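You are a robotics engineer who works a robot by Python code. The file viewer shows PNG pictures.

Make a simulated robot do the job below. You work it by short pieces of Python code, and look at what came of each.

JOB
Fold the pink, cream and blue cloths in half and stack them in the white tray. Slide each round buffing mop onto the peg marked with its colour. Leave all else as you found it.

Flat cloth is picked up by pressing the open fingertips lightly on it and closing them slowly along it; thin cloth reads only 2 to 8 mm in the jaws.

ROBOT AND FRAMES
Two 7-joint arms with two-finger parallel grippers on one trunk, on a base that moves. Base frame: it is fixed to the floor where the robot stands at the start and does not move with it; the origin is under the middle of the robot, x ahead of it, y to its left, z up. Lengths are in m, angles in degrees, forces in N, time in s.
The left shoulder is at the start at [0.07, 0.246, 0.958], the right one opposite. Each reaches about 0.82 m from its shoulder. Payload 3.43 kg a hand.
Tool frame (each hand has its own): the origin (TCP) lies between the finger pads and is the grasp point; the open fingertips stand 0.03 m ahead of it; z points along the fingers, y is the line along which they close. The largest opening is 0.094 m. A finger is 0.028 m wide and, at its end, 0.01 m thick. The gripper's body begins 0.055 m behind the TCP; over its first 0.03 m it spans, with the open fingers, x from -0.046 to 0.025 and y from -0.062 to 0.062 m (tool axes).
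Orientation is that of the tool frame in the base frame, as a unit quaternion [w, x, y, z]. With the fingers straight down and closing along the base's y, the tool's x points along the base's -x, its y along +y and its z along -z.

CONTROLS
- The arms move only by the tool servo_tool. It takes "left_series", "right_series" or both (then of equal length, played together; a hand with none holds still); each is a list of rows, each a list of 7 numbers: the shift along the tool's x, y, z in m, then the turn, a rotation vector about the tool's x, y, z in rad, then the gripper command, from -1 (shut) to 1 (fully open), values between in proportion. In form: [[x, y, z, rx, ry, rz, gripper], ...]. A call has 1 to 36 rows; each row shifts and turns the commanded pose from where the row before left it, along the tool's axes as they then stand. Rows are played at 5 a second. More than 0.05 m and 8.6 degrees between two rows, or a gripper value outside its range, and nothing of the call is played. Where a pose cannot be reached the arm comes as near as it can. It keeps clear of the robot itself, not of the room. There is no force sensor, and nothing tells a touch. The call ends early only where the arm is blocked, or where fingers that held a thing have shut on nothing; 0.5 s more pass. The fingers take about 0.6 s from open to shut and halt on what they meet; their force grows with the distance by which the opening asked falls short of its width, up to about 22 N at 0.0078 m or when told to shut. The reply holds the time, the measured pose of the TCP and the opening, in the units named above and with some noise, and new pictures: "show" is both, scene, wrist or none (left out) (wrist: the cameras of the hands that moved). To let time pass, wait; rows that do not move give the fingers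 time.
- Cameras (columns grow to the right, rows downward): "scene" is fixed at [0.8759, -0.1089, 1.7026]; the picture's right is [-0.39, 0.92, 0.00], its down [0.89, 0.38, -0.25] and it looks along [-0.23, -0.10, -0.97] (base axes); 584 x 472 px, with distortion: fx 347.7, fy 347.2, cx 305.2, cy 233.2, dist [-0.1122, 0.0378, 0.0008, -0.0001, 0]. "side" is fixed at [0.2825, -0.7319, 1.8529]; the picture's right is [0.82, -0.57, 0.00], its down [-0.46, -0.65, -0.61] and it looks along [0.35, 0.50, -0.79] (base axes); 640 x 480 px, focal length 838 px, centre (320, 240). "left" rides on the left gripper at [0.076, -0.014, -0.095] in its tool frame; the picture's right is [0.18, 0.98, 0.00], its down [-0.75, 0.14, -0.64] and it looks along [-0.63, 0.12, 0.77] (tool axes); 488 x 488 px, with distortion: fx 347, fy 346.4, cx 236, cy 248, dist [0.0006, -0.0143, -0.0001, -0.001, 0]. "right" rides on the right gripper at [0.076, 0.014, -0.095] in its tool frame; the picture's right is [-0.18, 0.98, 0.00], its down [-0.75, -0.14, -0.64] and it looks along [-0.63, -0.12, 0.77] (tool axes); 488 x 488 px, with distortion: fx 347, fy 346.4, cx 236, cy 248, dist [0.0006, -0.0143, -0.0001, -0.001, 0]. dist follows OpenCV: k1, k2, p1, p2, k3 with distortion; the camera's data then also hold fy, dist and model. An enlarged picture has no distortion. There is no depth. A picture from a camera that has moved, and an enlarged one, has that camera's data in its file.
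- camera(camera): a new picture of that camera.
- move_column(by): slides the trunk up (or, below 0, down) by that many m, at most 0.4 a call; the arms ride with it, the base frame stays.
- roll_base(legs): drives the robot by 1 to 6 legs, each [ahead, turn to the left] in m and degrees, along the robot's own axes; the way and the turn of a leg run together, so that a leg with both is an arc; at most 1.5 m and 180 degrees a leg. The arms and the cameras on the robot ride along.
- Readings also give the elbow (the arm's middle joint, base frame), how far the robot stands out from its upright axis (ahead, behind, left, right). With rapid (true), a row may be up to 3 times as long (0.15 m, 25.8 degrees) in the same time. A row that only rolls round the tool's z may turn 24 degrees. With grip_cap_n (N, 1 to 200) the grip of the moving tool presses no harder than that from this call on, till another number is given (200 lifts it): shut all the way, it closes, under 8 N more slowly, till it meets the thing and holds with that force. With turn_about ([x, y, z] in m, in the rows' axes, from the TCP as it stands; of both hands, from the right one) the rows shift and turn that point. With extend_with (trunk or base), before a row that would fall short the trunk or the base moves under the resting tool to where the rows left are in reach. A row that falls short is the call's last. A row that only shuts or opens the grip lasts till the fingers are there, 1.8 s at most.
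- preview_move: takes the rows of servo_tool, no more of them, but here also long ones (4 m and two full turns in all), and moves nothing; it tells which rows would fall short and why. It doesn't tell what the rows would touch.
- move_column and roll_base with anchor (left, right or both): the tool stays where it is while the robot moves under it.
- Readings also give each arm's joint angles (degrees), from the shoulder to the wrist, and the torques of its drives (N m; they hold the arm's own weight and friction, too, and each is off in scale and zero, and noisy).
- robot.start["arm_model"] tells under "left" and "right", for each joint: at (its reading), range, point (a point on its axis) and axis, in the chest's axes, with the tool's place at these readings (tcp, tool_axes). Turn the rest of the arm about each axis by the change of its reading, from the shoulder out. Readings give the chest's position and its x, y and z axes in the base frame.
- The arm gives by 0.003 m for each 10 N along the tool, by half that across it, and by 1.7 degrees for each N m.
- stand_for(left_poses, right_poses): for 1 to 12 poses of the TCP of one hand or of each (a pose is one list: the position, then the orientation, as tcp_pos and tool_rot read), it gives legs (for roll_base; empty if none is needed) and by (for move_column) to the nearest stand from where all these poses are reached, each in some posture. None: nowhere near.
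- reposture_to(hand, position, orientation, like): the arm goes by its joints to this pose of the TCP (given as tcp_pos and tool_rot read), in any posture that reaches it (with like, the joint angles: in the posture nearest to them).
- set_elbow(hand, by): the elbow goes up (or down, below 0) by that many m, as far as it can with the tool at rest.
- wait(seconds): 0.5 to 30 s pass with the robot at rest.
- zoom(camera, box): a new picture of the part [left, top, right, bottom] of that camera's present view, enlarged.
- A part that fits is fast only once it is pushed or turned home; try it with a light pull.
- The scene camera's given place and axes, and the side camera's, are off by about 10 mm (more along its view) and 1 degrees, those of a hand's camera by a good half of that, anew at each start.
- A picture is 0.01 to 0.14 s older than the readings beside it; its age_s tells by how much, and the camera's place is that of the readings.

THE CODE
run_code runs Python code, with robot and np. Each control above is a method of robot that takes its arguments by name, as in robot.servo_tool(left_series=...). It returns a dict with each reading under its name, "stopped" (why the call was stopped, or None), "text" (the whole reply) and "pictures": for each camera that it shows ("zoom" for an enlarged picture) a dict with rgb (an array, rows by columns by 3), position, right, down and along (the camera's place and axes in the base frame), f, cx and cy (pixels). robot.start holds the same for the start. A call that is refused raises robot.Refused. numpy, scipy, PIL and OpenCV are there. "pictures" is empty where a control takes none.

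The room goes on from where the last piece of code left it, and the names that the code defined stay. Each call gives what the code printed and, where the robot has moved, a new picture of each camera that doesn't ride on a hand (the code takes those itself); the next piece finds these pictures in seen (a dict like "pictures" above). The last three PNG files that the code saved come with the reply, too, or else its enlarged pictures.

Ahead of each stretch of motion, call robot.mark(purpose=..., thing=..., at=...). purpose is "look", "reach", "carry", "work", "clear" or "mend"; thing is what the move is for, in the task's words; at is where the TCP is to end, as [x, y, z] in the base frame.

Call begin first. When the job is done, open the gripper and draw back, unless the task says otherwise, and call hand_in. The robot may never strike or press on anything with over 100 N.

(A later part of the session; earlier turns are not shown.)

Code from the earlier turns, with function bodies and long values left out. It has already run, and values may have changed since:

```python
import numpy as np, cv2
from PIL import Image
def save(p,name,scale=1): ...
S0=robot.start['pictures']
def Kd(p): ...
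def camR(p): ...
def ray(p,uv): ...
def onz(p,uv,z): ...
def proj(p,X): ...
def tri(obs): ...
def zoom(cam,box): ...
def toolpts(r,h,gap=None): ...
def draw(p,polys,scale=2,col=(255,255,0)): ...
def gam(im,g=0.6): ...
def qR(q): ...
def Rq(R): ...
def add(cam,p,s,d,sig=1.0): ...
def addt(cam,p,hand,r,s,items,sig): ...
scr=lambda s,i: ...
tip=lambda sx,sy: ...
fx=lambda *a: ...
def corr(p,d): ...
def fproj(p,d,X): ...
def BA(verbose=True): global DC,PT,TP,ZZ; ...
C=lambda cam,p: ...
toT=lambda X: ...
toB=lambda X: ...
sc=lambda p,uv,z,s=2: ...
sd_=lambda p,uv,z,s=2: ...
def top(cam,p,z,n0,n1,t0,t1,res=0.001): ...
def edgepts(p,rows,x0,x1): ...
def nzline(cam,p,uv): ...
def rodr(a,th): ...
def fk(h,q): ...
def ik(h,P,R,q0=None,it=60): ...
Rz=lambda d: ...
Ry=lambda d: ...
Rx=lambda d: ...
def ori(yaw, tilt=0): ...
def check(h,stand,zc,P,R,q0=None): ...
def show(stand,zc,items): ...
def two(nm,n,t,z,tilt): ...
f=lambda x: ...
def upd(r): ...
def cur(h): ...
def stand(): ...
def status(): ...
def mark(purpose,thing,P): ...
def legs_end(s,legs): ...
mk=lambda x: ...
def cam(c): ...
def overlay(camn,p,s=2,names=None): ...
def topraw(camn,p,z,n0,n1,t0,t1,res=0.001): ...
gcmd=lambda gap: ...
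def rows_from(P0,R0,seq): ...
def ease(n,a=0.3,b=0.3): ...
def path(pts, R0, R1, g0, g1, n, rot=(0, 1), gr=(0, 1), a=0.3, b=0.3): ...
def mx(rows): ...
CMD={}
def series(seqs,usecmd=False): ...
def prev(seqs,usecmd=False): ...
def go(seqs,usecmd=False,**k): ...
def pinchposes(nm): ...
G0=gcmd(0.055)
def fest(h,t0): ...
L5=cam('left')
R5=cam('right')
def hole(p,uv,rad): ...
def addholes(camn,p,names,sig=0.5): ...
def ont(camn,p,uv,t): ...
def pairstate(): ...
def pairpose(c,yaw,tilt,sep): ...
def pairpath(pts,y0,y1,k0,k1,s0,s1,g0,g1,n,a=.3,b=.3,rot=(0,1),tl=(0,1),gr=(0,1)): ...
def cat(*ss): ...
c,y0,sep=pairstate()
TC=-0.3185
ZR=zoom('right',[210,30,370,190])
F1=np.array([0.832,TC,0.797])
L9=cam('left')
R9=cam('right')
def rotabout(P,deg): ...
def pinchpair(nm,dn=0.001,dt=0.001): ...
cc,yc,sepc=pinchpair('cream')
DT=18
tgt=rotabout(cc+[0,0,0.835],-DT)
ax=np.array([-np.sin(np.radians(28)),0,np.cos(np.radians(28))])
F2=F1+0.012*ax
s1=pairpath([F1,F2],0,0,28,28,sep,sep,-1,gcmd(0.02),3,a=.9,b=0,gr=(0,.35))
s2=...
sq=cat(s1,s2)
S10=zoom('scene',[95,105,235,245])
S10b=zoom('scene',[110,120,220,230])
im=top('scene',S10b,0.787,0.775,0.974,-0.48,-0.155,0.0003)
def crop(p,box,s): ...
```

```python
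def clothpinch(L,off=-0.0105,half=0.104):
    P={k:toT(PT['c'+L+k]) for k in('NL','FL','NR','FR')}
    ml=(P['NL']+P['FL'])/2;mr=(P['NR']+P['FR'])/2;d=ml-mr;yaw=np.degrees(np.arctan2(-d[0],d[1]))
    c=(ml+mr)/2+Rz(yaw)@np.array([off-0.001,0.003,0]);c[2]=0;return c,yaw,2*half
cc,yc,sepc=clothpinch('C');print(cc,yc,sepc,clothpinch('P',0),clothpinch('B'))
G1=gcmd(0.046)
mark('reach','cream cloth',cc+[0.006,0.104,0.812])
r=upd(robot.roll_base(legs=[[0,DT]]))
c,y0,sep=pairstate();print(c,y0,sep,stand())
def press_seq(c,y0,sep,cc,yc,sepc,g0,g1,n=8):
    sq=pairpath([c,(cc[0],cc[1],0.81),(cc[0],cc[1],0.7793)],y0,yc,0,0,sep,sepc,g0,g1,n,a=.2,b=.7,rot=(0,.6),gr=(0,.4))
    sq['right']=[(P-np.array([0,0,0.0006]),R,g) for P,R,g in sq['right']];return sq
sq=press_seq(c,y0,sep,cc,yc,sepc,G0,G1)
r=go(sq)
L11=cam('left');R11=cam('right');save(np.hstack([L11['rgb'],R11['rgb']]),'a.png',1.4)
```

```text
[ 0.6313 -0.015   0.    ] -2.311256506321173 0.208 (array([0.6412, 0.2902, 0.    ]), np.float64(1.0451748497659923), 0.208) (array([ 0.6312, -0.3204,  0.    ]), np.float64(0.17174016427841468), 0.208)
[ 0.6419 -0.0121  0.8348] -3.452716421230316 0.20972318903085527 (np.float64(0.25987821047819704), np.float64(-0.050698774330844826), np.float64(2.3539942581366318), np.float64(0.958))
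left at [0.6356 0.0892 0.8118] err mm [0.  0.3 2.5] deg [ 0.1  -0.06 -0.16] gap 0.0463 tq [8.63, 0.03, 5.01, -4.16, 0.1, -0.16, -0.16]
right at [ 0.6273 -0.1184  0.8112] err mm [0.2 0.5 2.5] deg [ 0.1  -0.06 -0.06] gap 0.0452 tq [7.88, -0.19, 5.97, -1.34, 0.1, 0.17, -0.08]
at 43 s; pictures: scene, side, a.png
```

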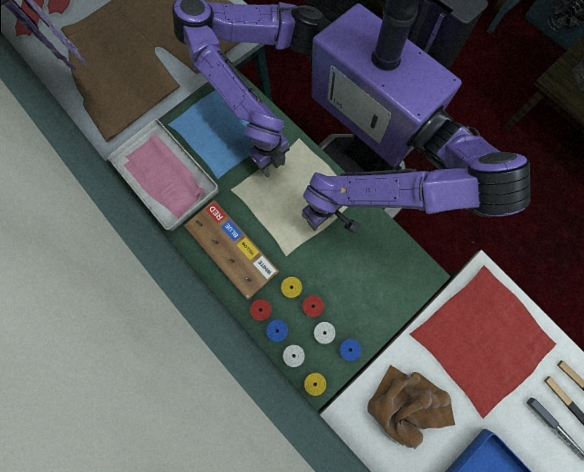

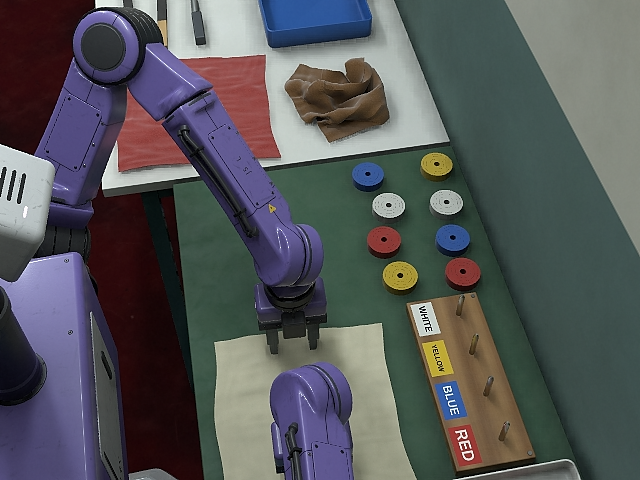

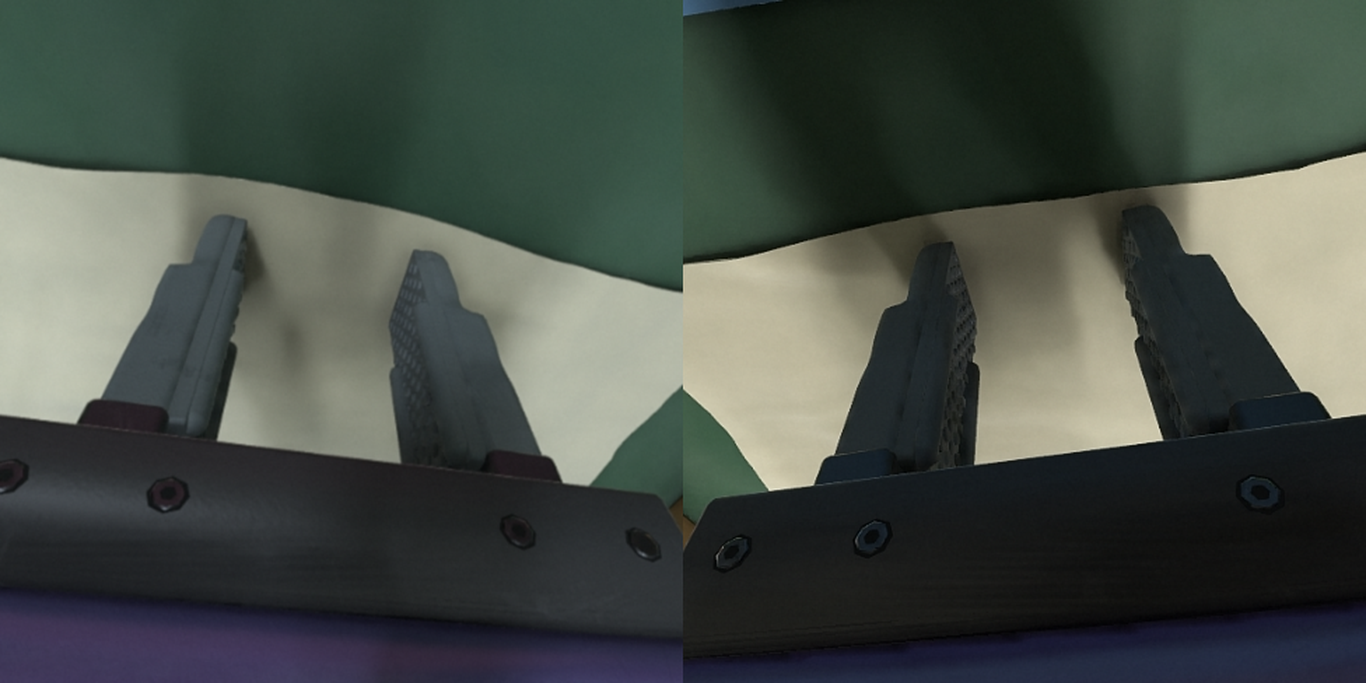

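```python
mark('work','cream cloth',CMD['left'][0]+[0,0,0.0025])
def close_seq():
    gs=[gcmd(x) for x in (0.042,0.038,0.034,0.03,0.026,0.022,0.018,0.013,0.007,0,0)]
    return {h:[(CMD[h][0]+np.array([0,0,0.00003*(i+1)]),CMD[h][1],g) for i,g in enumerate(gs)] for h in('left','right')}
r=go(close_seq(),True)
L12=cam('left');R12=cam('right');save(np.hstack([L12['rgb'],R12['rgb']]),'a.png',1.4)
S12=zoom('scene',[220,125,370,275]);save(top('scene',S12,0.783,0.49,0.80,-0.17,0.14,0.0004),'b.png')
for k in('cCNL','cCFL','cCNR','cCFR'): print(k,toT(PT[k]))
```

```text
left at [0.6348 0.0892 0.8118] err mm [-0.7  0.3  2.2] deg [ 0.06 -0.32 -0.16] gap 0.002 tq [8.95, 0.25, 4.74, -3.74, 0.13, -0.26, -0.1]
right at [ 0.6259 -0.1185  0.8112] err mm [-1.2  0.4  2.2] deg [ 0.1  -0.06 -0.06] gap 0.0071 tq [8.42, 0.86, 5.78, -2.26, -0.47, -0.31, -0.05]
cCNL [0.5215 0.1125 0.7828]
cCFL [0.7739 0.0997 0.7828]
cCNR [ 0.5121 -0.1364  0.7843]
cCFR [ 0.7632 -0.1497  0.7834]
at 51 s; pictures: scene, side, a.png, b.png
```

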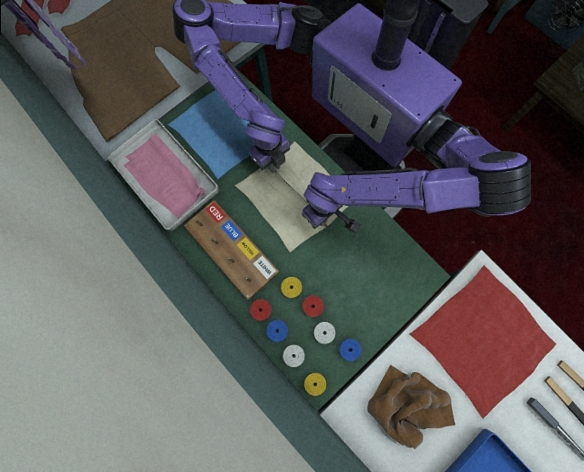

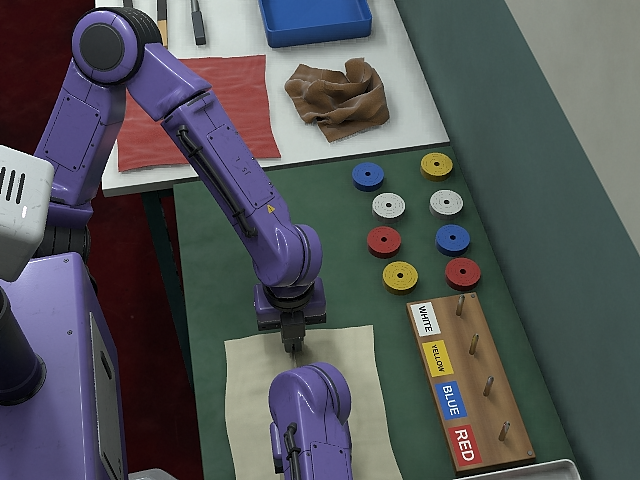

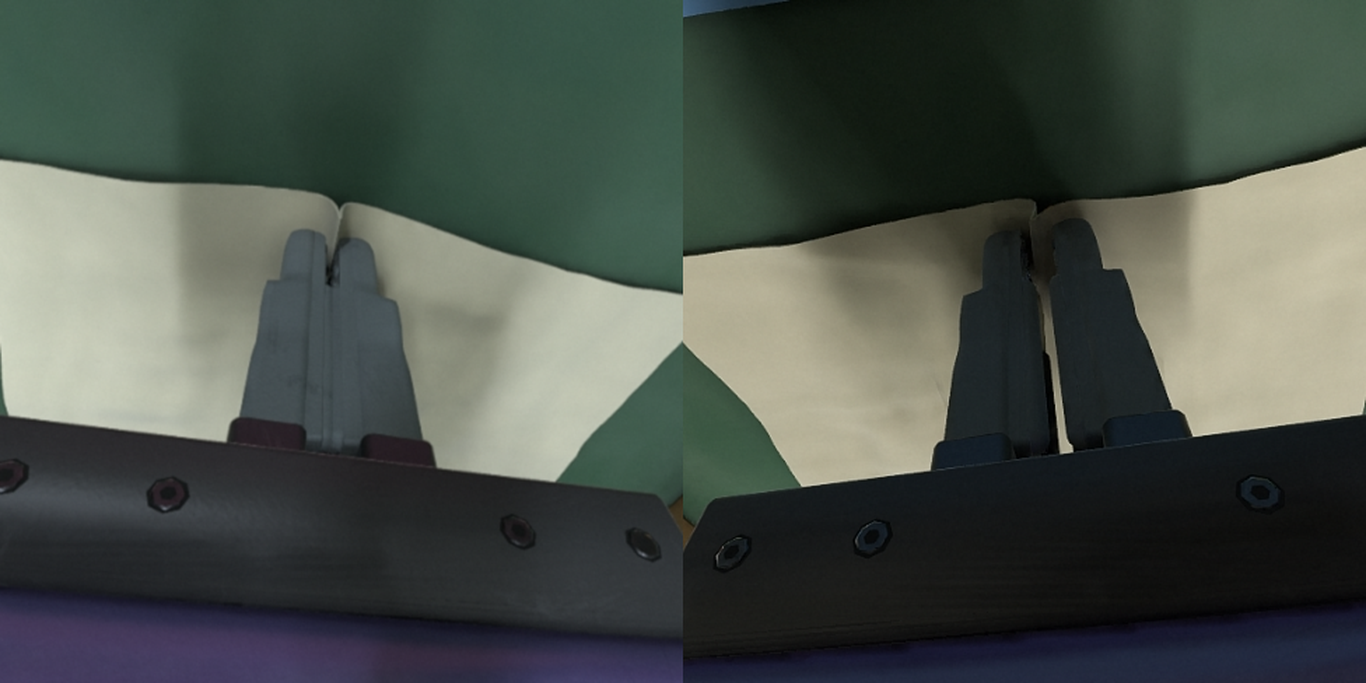

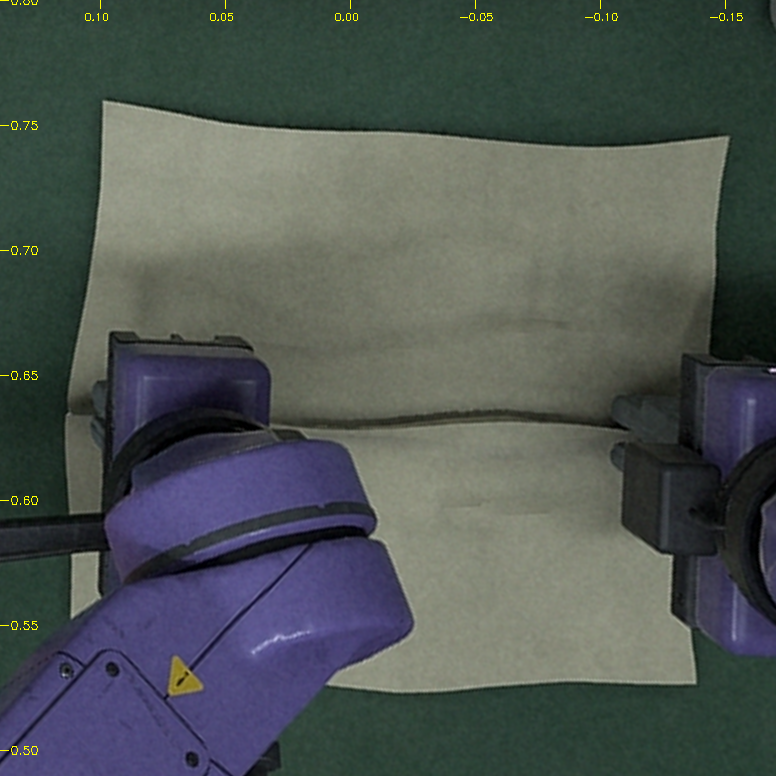

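```python
mark('work','cream cloth',(CMD['left'][0][0],CMD['left'][0][1],0.972))
sq={h:path([CMD[h][0],(CMD[h][0][0],CMD[h][0][1],0.972)],CMD[h][1],CMD[h][1],-1,-1,12) for h in('left','right')}
r=go(sq,True)
L13=cam('left');R13=cam('right');save(np.hstack([L13['rgb'],R13['rgb']]),'a.png',1.4)
D13=zoom('side',[230,240,390,440]);save(gam(D13['rgb'],.8),'b.png',1.6);S13=zoom('scene',[225,125,365,265]);save(S13,'c.png',1.6)
```

```text
left at [0.6355 0.0893 0.9715] err mm [-0.   0.4 -0.5] deg [-0.06 -0.1  -0.16] gap 0.002 tq [10.13, -0.58, 7.49, -5.73, 0.1, -0.35, -0.18]
right at [ 0.6276 -0.1185  0.972 ] err mm [0.5 0.4 0. ] deg [ 0.1  -0.06 -0.06] gap 0.002 tq [9.39, -0.09, 6.83, -5.33, 0.1, -0.08, 0.01]
at 54 s; pictures: scene, side, a.png, b.png, c.png
```

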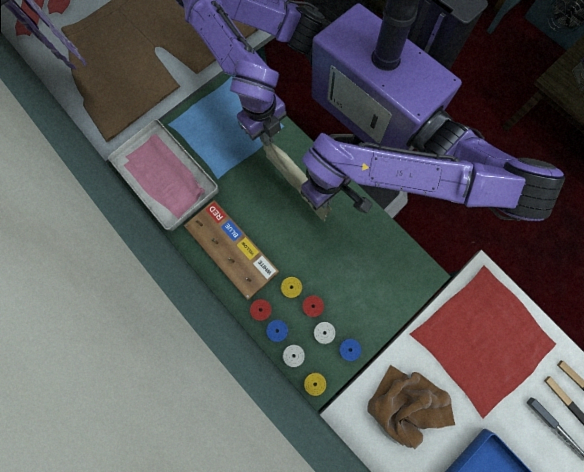

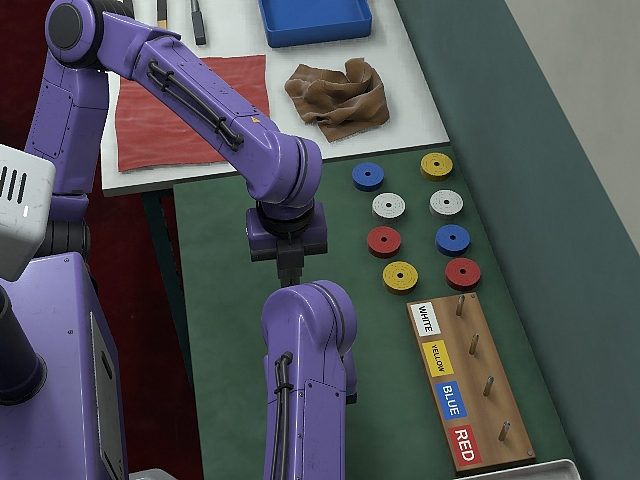

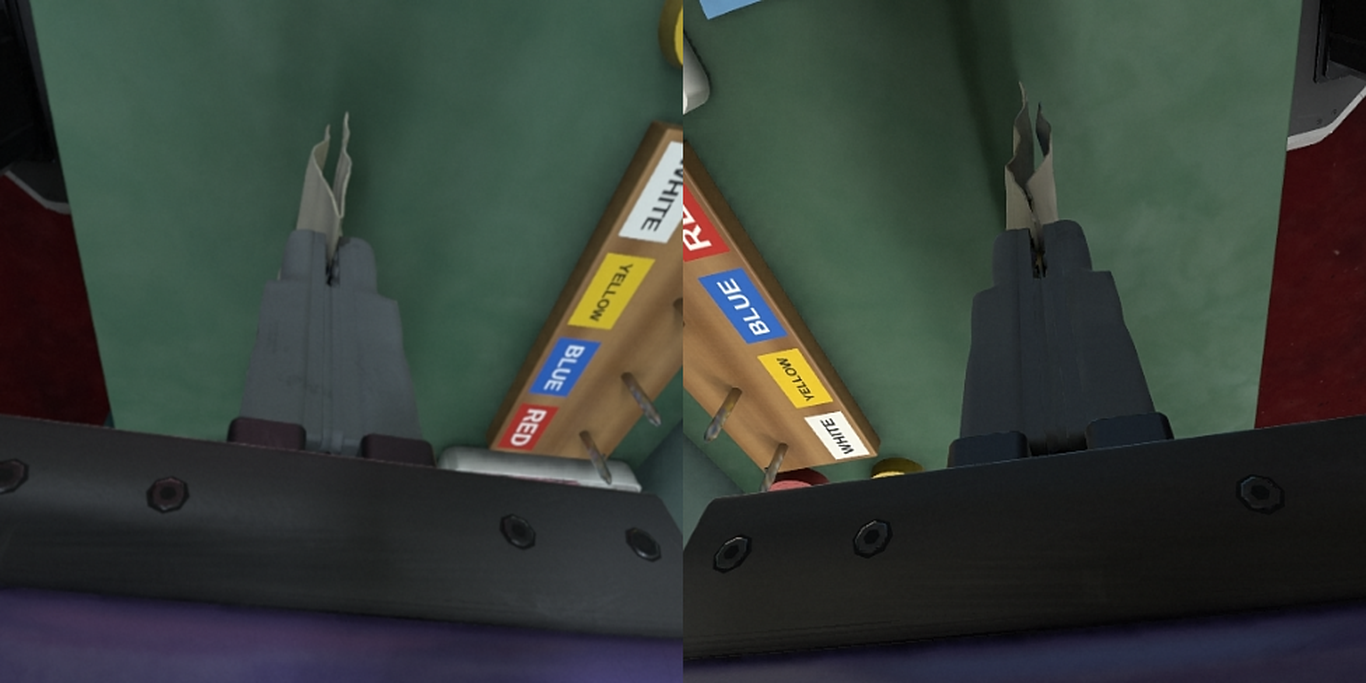

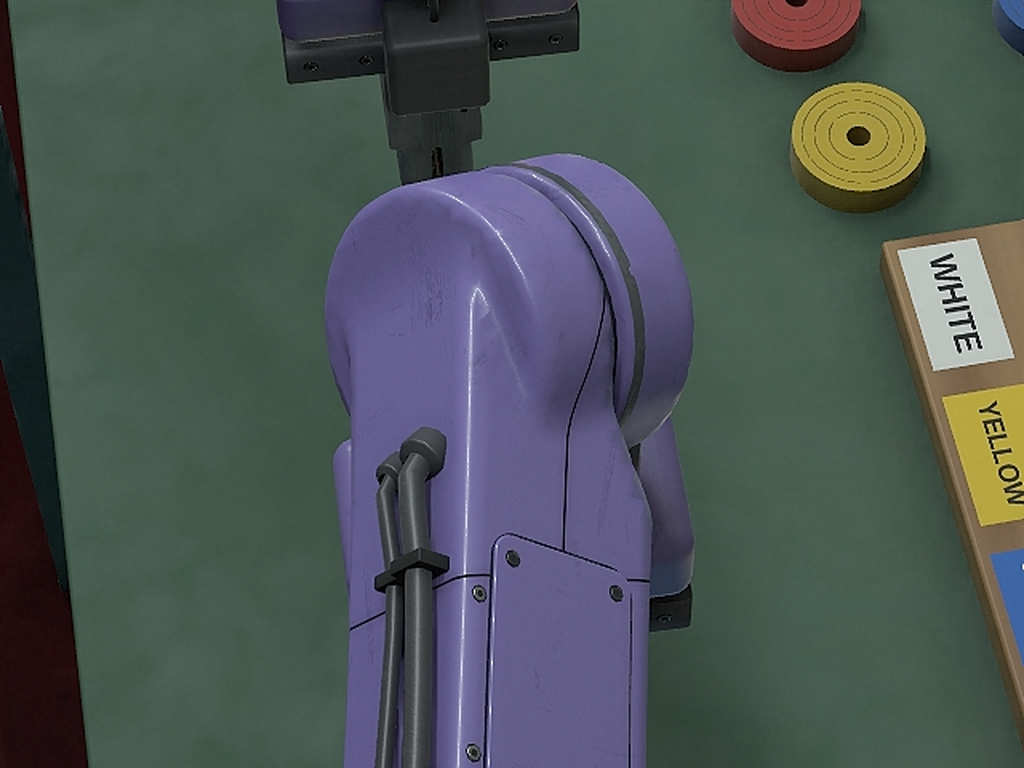

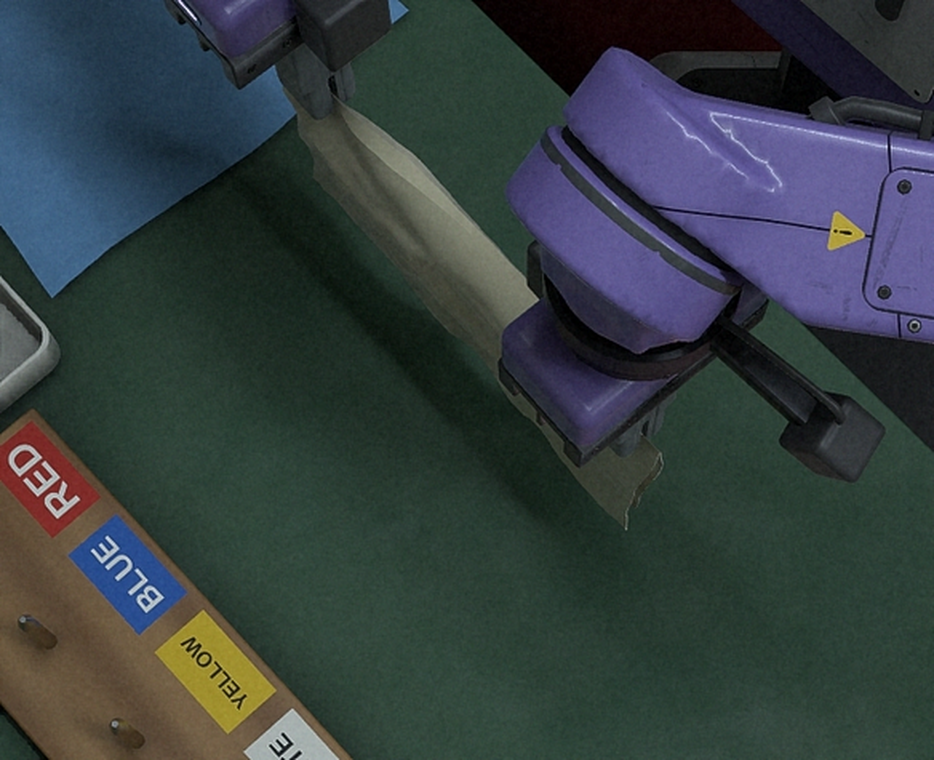

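```python
mark('carry','cream cloth',(0.816,-0.2145,0.829))
r=upd(robot.roll_base(legs=[[0,-DT]]))
c,y0,sep=pairstate();print(c,y0,sep,stand())
F0=np.array([0.940,TC,0.916])
sq=pairpath([c,(0.72,-0.28,0.965),(0.85,TC,0.975),(0.935,TC,0.96),F0],y0,0,0,28,sep,0.208,-1,-1,17,a=.25,b=.45,rot=(0,.7),tl=(.1,.95))
for i in range(0,17,2): print(sq['left'][i][0],sq['right'][i][0])
r=go(sq)
L14=cam('left');R14=cam('right');save(np.hstack([L14['rgb'],R14['rgb']]),'a.png',1.4);save(zoom('scene',[95,105,235,245]),'b.png',1.6)
```

```text
[ 0.6236 -0.1329  0.9419] -20.44201035629377 0.2080005546336121 (np.float64(0.2597375232543262), np.float64(-0.0508725762440665), np.float64(-15.877640533186913), np.float64(0.9585))
[ 0.6617 -0.0387  0.9724] [ 0.5902 -0.234   0.9724]
[ 0.6773 -0.0646  0.9768] [ 0.6142 -0.2629  0.9768]
[ 0.7103 -0.1101  0.9844] [ 0.664  -0.3129  0.9844]
[ 0.7544 -0.1525  0.9905] [ 0.7271 -0.3587  0.9905]
[ 0.8058 -0.1855  0.9922] [ 0.7976 -0.3933  0.9922]
[ 0.8618 -0.2058  0.9862] [ 0.8618 -0.4138  0.9862]
[ 0.9042 -0.2132  0.9714] [ 0.9042 -0.4212  0.9714]
[ 0.9234 -0.2145  0.9516] [ 0.9234 -0.4225  0.9516]
[ 0.9259 -0.2145  0.9425] [ 0.9259 -0.4225  0.9425]
left at [ 0.9261 -0.2147  0.9421] err mm [ 0.2 -0.2 -0.4] deg [0.01 0.05 0.06] gap 0.002 tq [16.89, 3.76, 3.6, -6.35, -0.18, -0.29, -0.14]
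right at [ 0.9258 -0.4226  0.9423] err mm [-0.2 -0.1 -0.2] deg [-0.   -0.07 -0.14] gap 0.002 tq [16.14, 0.51, 5.42, 0.96, -0.05, 0.35, -0.08]
at 60 s; pictures: scene, side, a.png, b.png
```

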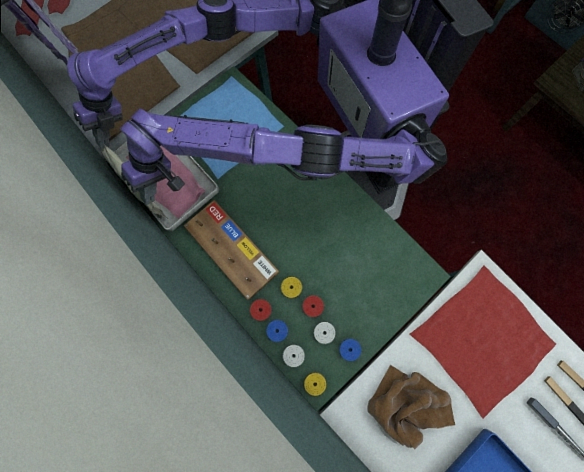

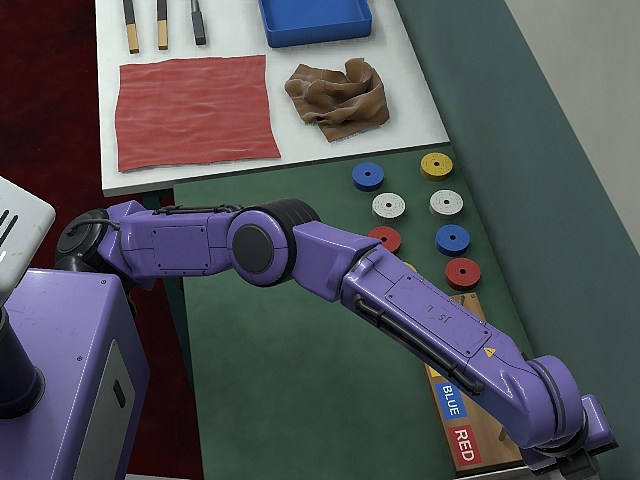

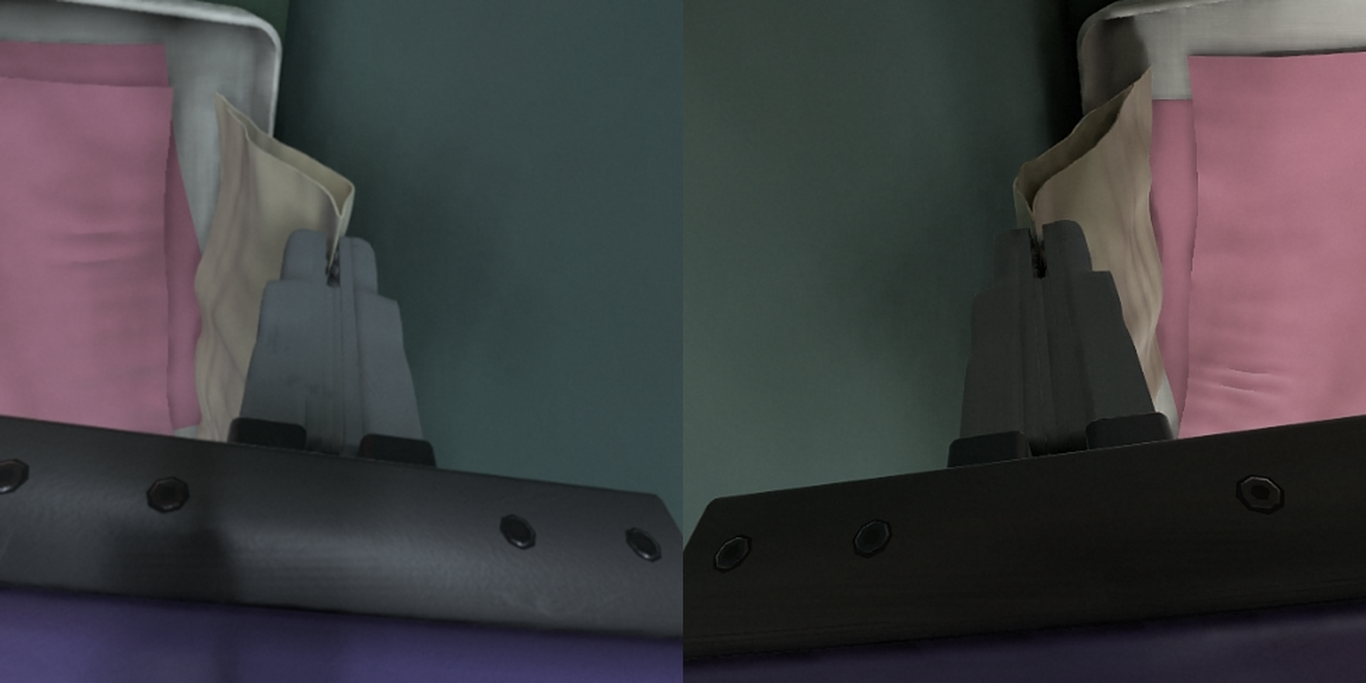

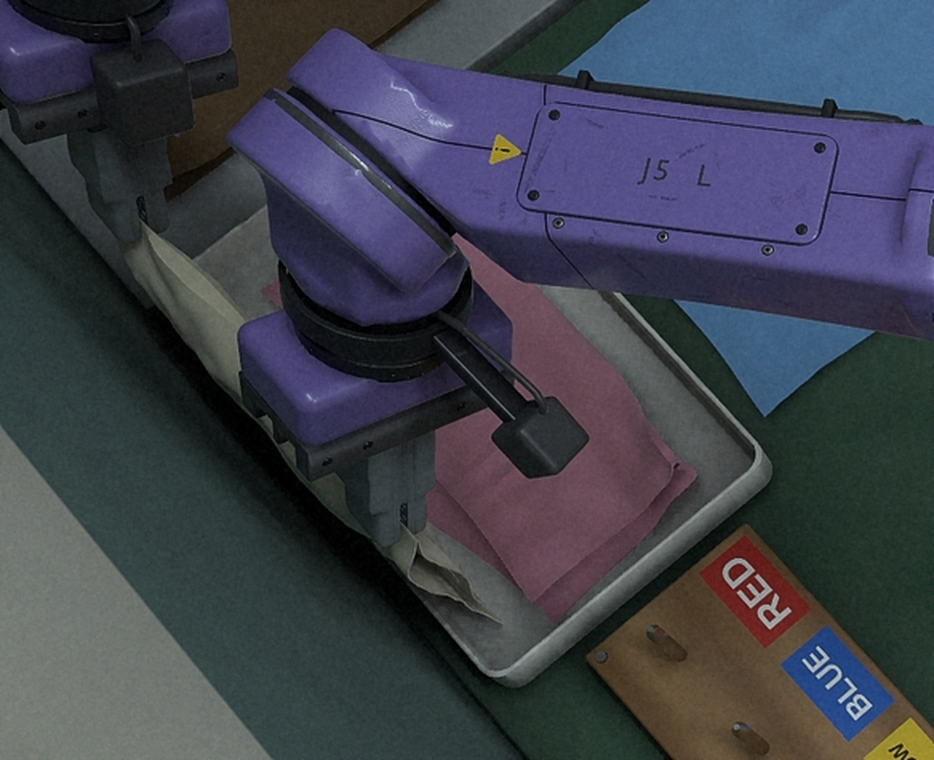

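```python
F1=np.array([0.830,TC,0.803])
sq=pairpath([F0,(0.872,TC,0.876),F1],0,0,28,28,0.208,0.208,-1,-1,13,a=.25,b=.3)
r=go(sq,True)
L15=cam('left');R15=cam('right');save(np.hstack([L15['rgb'],R15['rgb']]),'a.png',1.4);S15=zoom('scene',[95,105,235,245]);save(S15,'b.png',1.6)
```

```text
left at [ 0.8165 -0.2143  0.8295] err mm [0.6 0.2 0. ] deg [0.01 0.05 0.06] gap 0.002 tq [14.01, 5.0, 3.75, -6.03, -0.15, -0.32, -0.11]
right at [ 0.8157 -0.4223  0.8296] err mm [-0.2  0.2  0.1] deg [ 0.03 -0.23 -0.13] gap 0.002 tq [12.66, 0.87, 9.0, 0.43, -0.32, 0.22, -0.04]
at 63 s; pictures: scene, side, a.png, b.png
```

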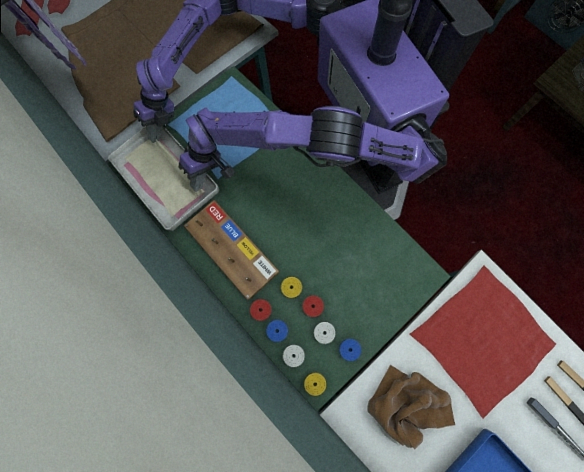

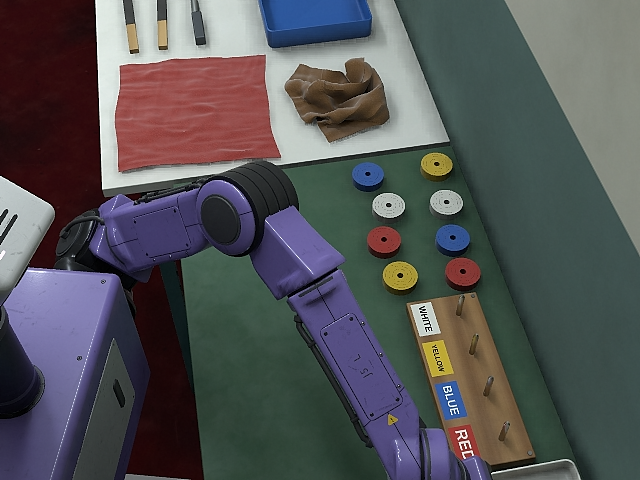

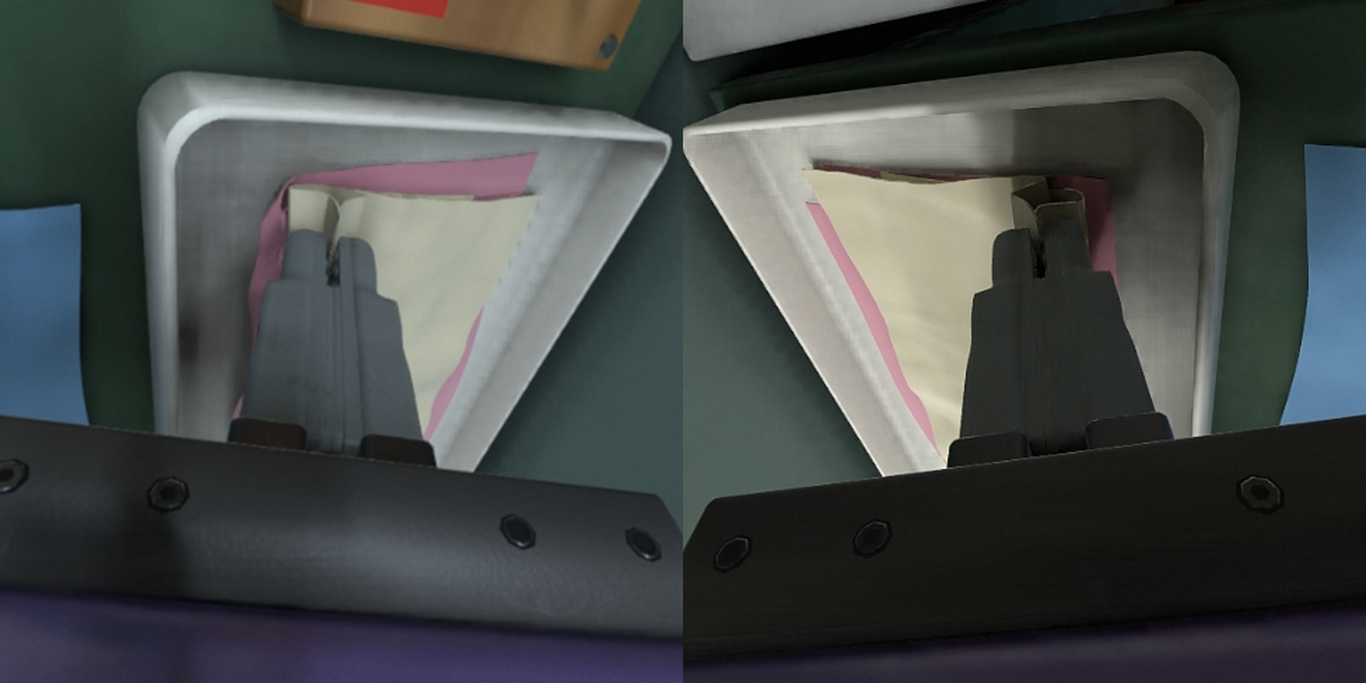

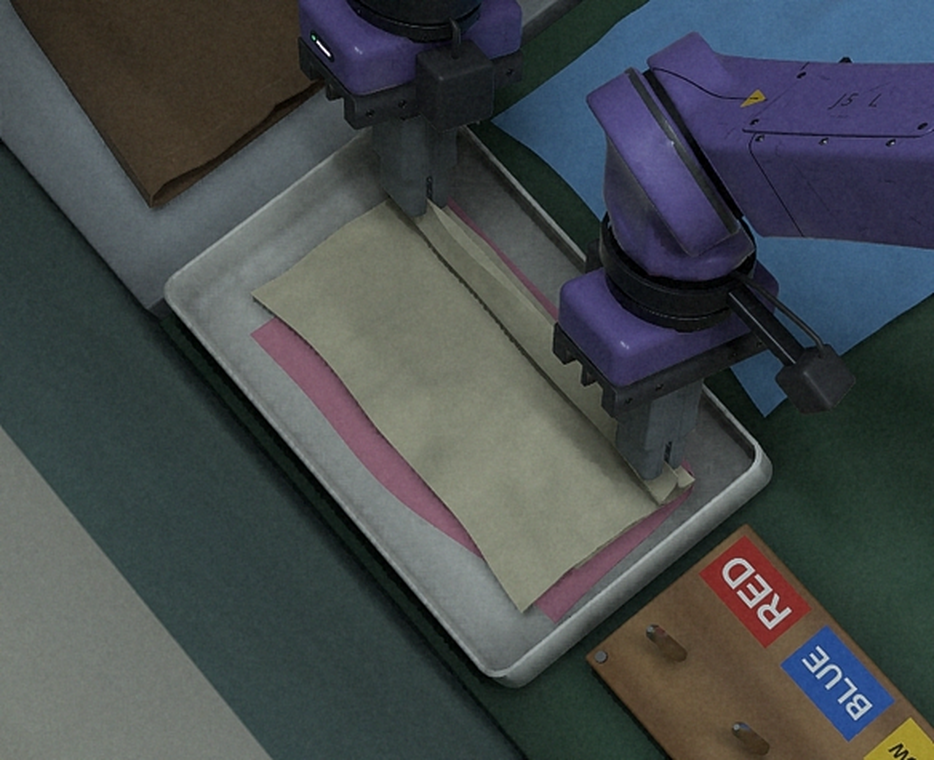

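```python
F1b=np.array([0.817,TC,0.8025])
s0=pairpath([F1,F1b],0,0,28,28,0.208,0.208,-1,-1,3,a=.3,b=.3)
r=go(s0,True)
L16=cam('left');R16=cam('right');save(np.hstack([crop(L16,(120,60,440,320),2),crop(R16,(60,60,380,320),2)]),'a.png')
cb,yb,sepb=clothpinch('B',-0.0096)
def release(F1b,tgt,yb,sepb,g,n=13):
    F2=F1b+0.012*ax
    s1=pairpath([F1b,F2],0,0,28,28,0.208,0.208,-1,gcmd(0.016),3,a=.9,b=0,gr=(0,.35))
    s2=pairpath([F2,F2+0.08*ax,(tgt[0]+0.02,tgt[1],0.885),tgt],0,yb,28,0,0.208,sepb,gcmd(0.016),g,n,a=.3,b=.3,rot=(.2,1),tl=(.15,.9),gr=(.2,.7))
    return cat(s1,s2)
sq=release(F1b,cb+[0,0,0.825],yb,sepb,G1)
mark('clear','cream cloth',sq['left'][-1][0])
r=go(sq,True)
S17=zoom('scene',[110,120,220,230])
im=top('scene',S17,0.791,0.775,0.974,-0.48,-0.155,0.0003);save(gam(im,.8),'b.png');save(S17,'c.png',1.6)
```

```text
left at [ 0.8032 -0.2142  0.8288] err mm [ 0.3  0.3 -0.2] deg [-0.02 -0.06 -0.05] gap 0.002 tq [14.25, 6.04, 3.76, -5.7, -0.19, -0.32, -0.11]
right at [ 0.8032 -0.4226  0.8289] err mm [ 0.3 -0.1 -0.1] deg [ 0.03 -0.23 -0.13] gap 0.002 tq [12.97, 1.11, 9.25, 0.38, -0.26, 0.05, -0.04]
left at [ 0.6318 -0.216   0.8547] err mm [ 0.1  0.4 -0.3] deg [-0.06 -0.1  -0.22] gap 0.0442 tq [11.39, 5.5, 6.3, -5.24, 0.07, -0.18, -0.13]
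right at [ 0.6322 -0.424   0.8554] err mm [-0.2  0.5  0.4] deg [-0.12 -0.19 -0.22] gap 0.0469 tq [9.41, -0.52, 8.32, -0.94, -0.06, 0.05, -0.03]
at 68 s; pictures: scene, side, a.png, b.png, c.png
```

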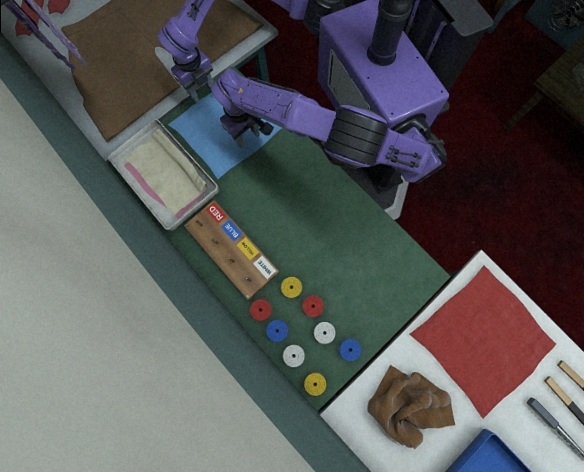

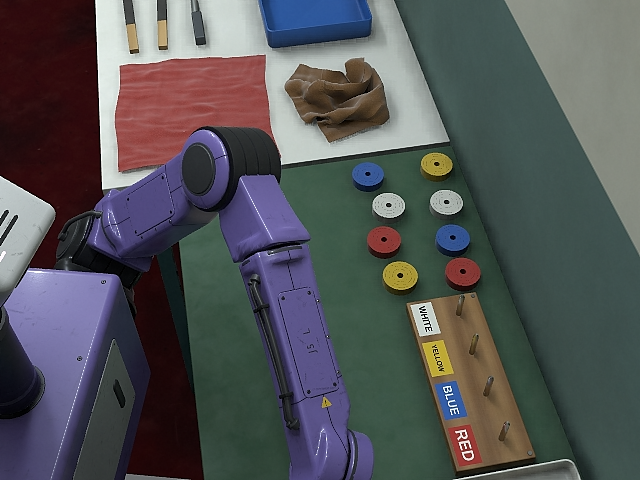

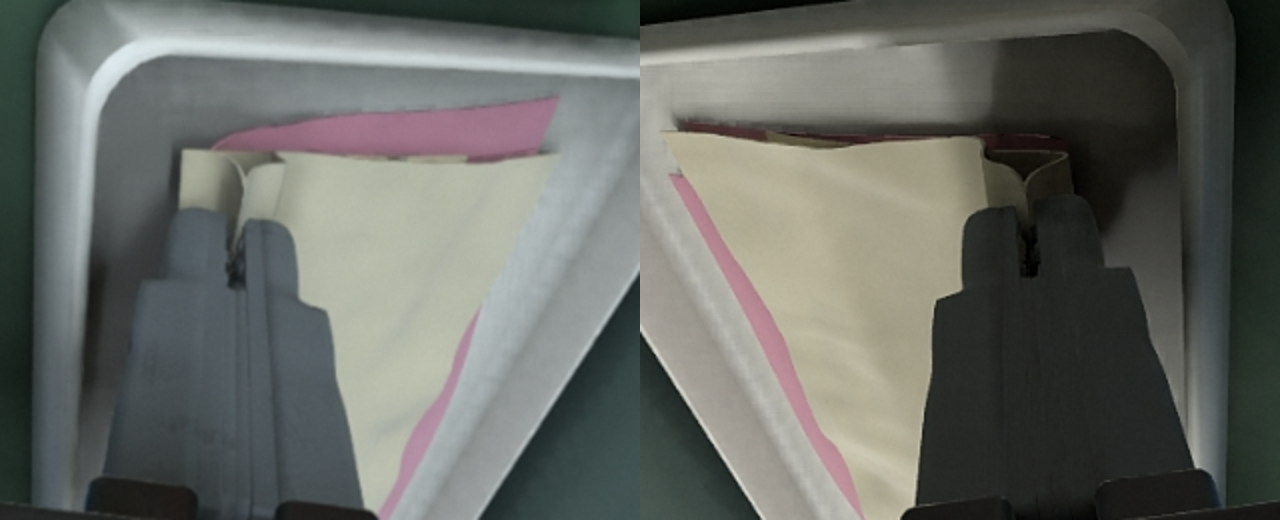

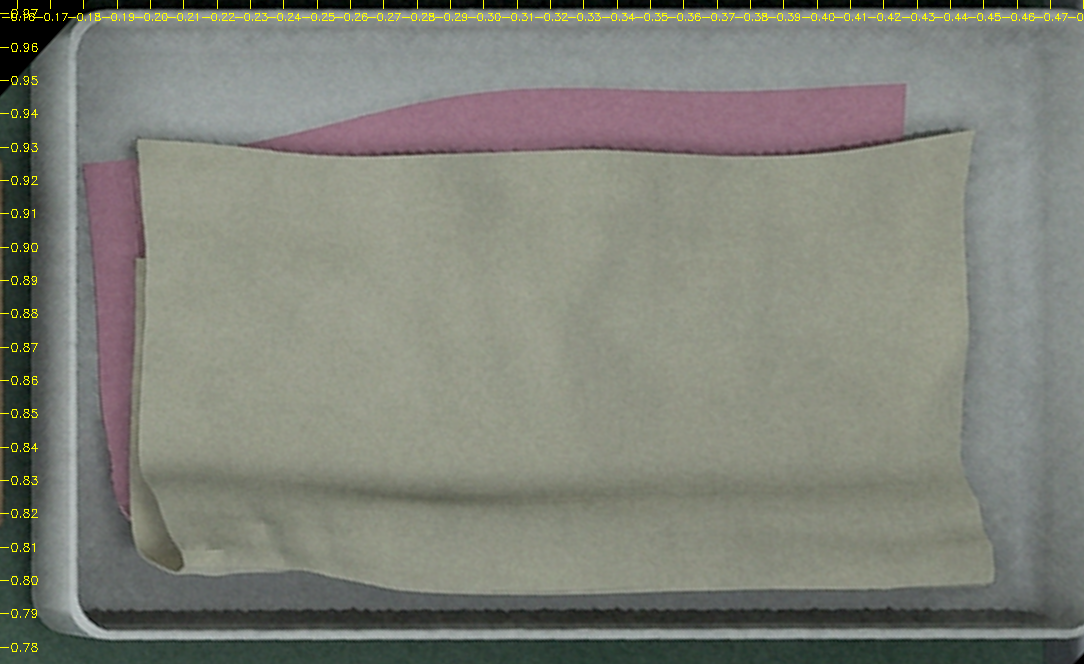

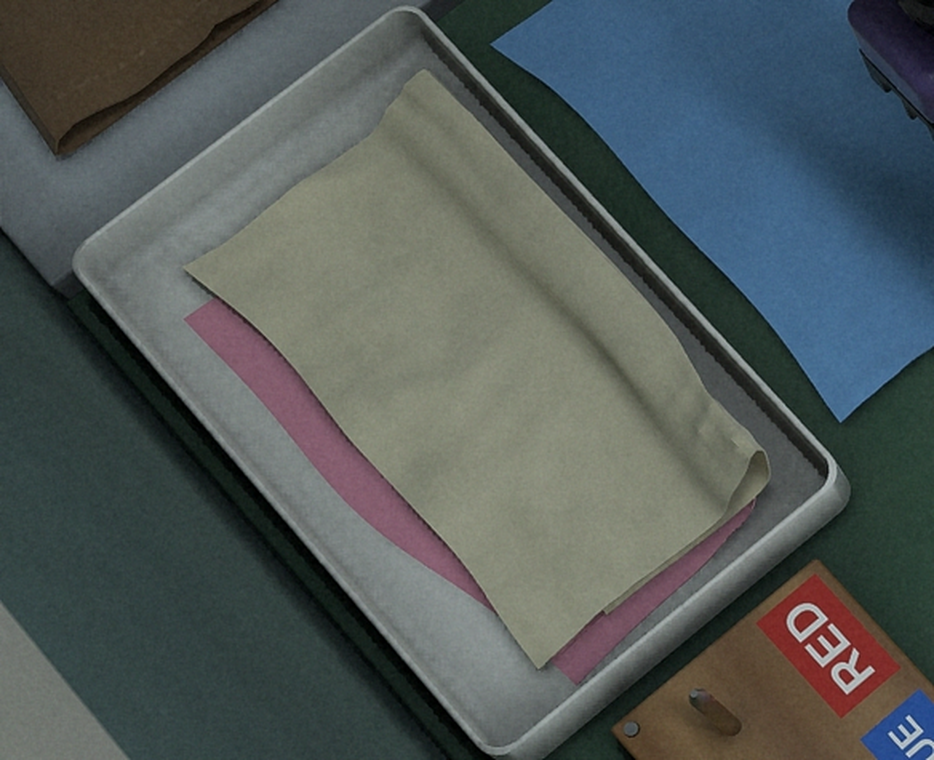

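```python
S18=zoom('scene',[170,160,230,215]);S19=zoom('scene',[130,110,190,165])
save(gam(S18['rgb'],.7),'a.png',1.7);save(gam(S19['rgb'],.7),'b.png',1.7)
L17=cam('left');R17=cam('right');save(np.hstack([L17['rgb'],R17['rgb']]),'c.png',1.4)
```

```text
at 68 s; pictures: a.png, b.png, c.png
```

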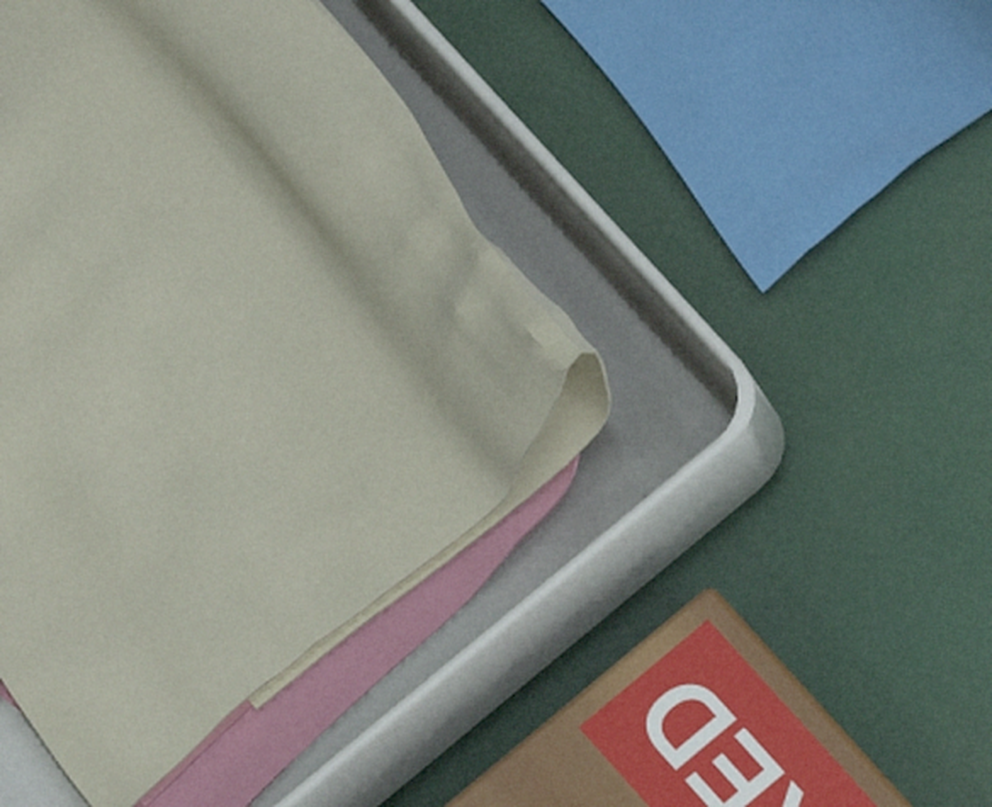

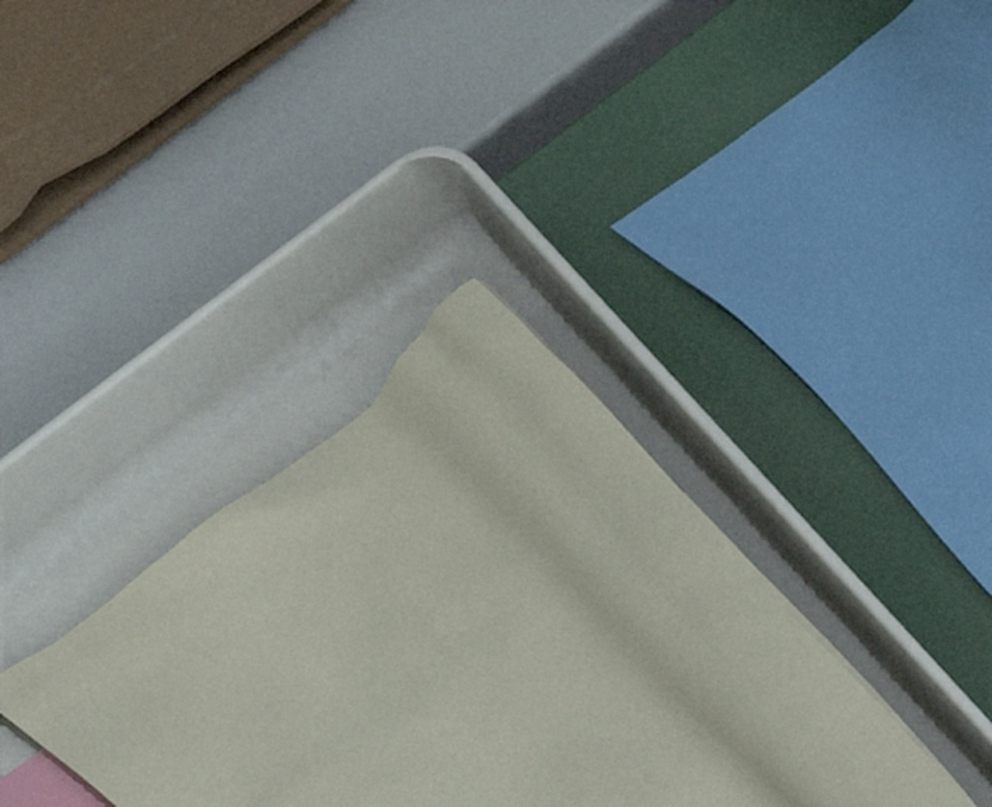

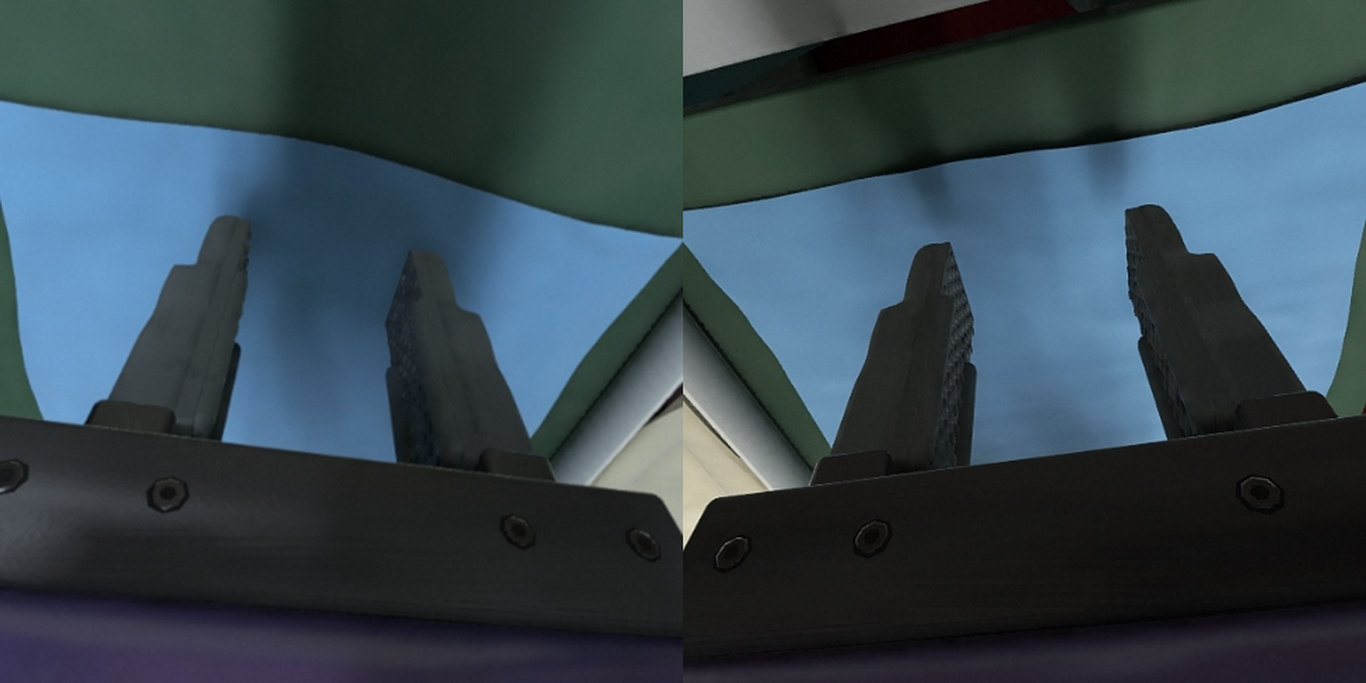

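```python
for uv in((612,405),(598,355),(572,362),(540,440),(505,500),(255,708)): print(ont('scene',S18,np.array(uv)/1.7,-0.195))
c,y0,sep=pairstate();G2=gcmd(0.038)
H=np.array([0.818,-0.320,0.818])
sq=pairpath([c,(0.72,-0.32,0.86),(0.815,-0.32,0.86),H],y0,0.5,0,0,sep,0.208,G1,G2,10,a=.3,b=.5,gr=(.1,.4))
mark('mend','cream cloth',(0.818,-0.216,0.823))
r=go(sq)
L18=cam('left');R18=cam('right');ZL=zoom('left',[110,40,370,300]);ZR=zoom('right',[130,40,390,300]);save(np.hstack([gam(ZL['rgb'],.8),gam(ZR['rgb'],.8)]),'a.png',1.45)
```

```text
[ 0.8071 -0.195   0.7965]
[ 0.8034 -0.195   0.8163]
[ 0.8082 -0.195   0.8208]
[ 0.8222 -0.195   0.8043]
[ 0.8347 -0.195   0.7941]
[ 0.8967 -0.195   0.7931]
left at [ 0.8172 -0.2159  0.8482] err mm [0.1 0.1 0.2] deg [-0.04  0.16  0.28] gap 0.0382 tq [16.18, 3.48, 6.02, -5.42, 0.04, -0.2, -0.1]
right at [ 0.8193 -0.4242  0.8473] err mm [ 0.4 -0.2 -0.7] deg [ 0.18  0.29 -0.14] gap 0.0379 tq [14.87, 0.31, 7.12, -0.4, -0.1, 0.05, -0.08]
at 71 s; pictures: scene, side, a.png
```

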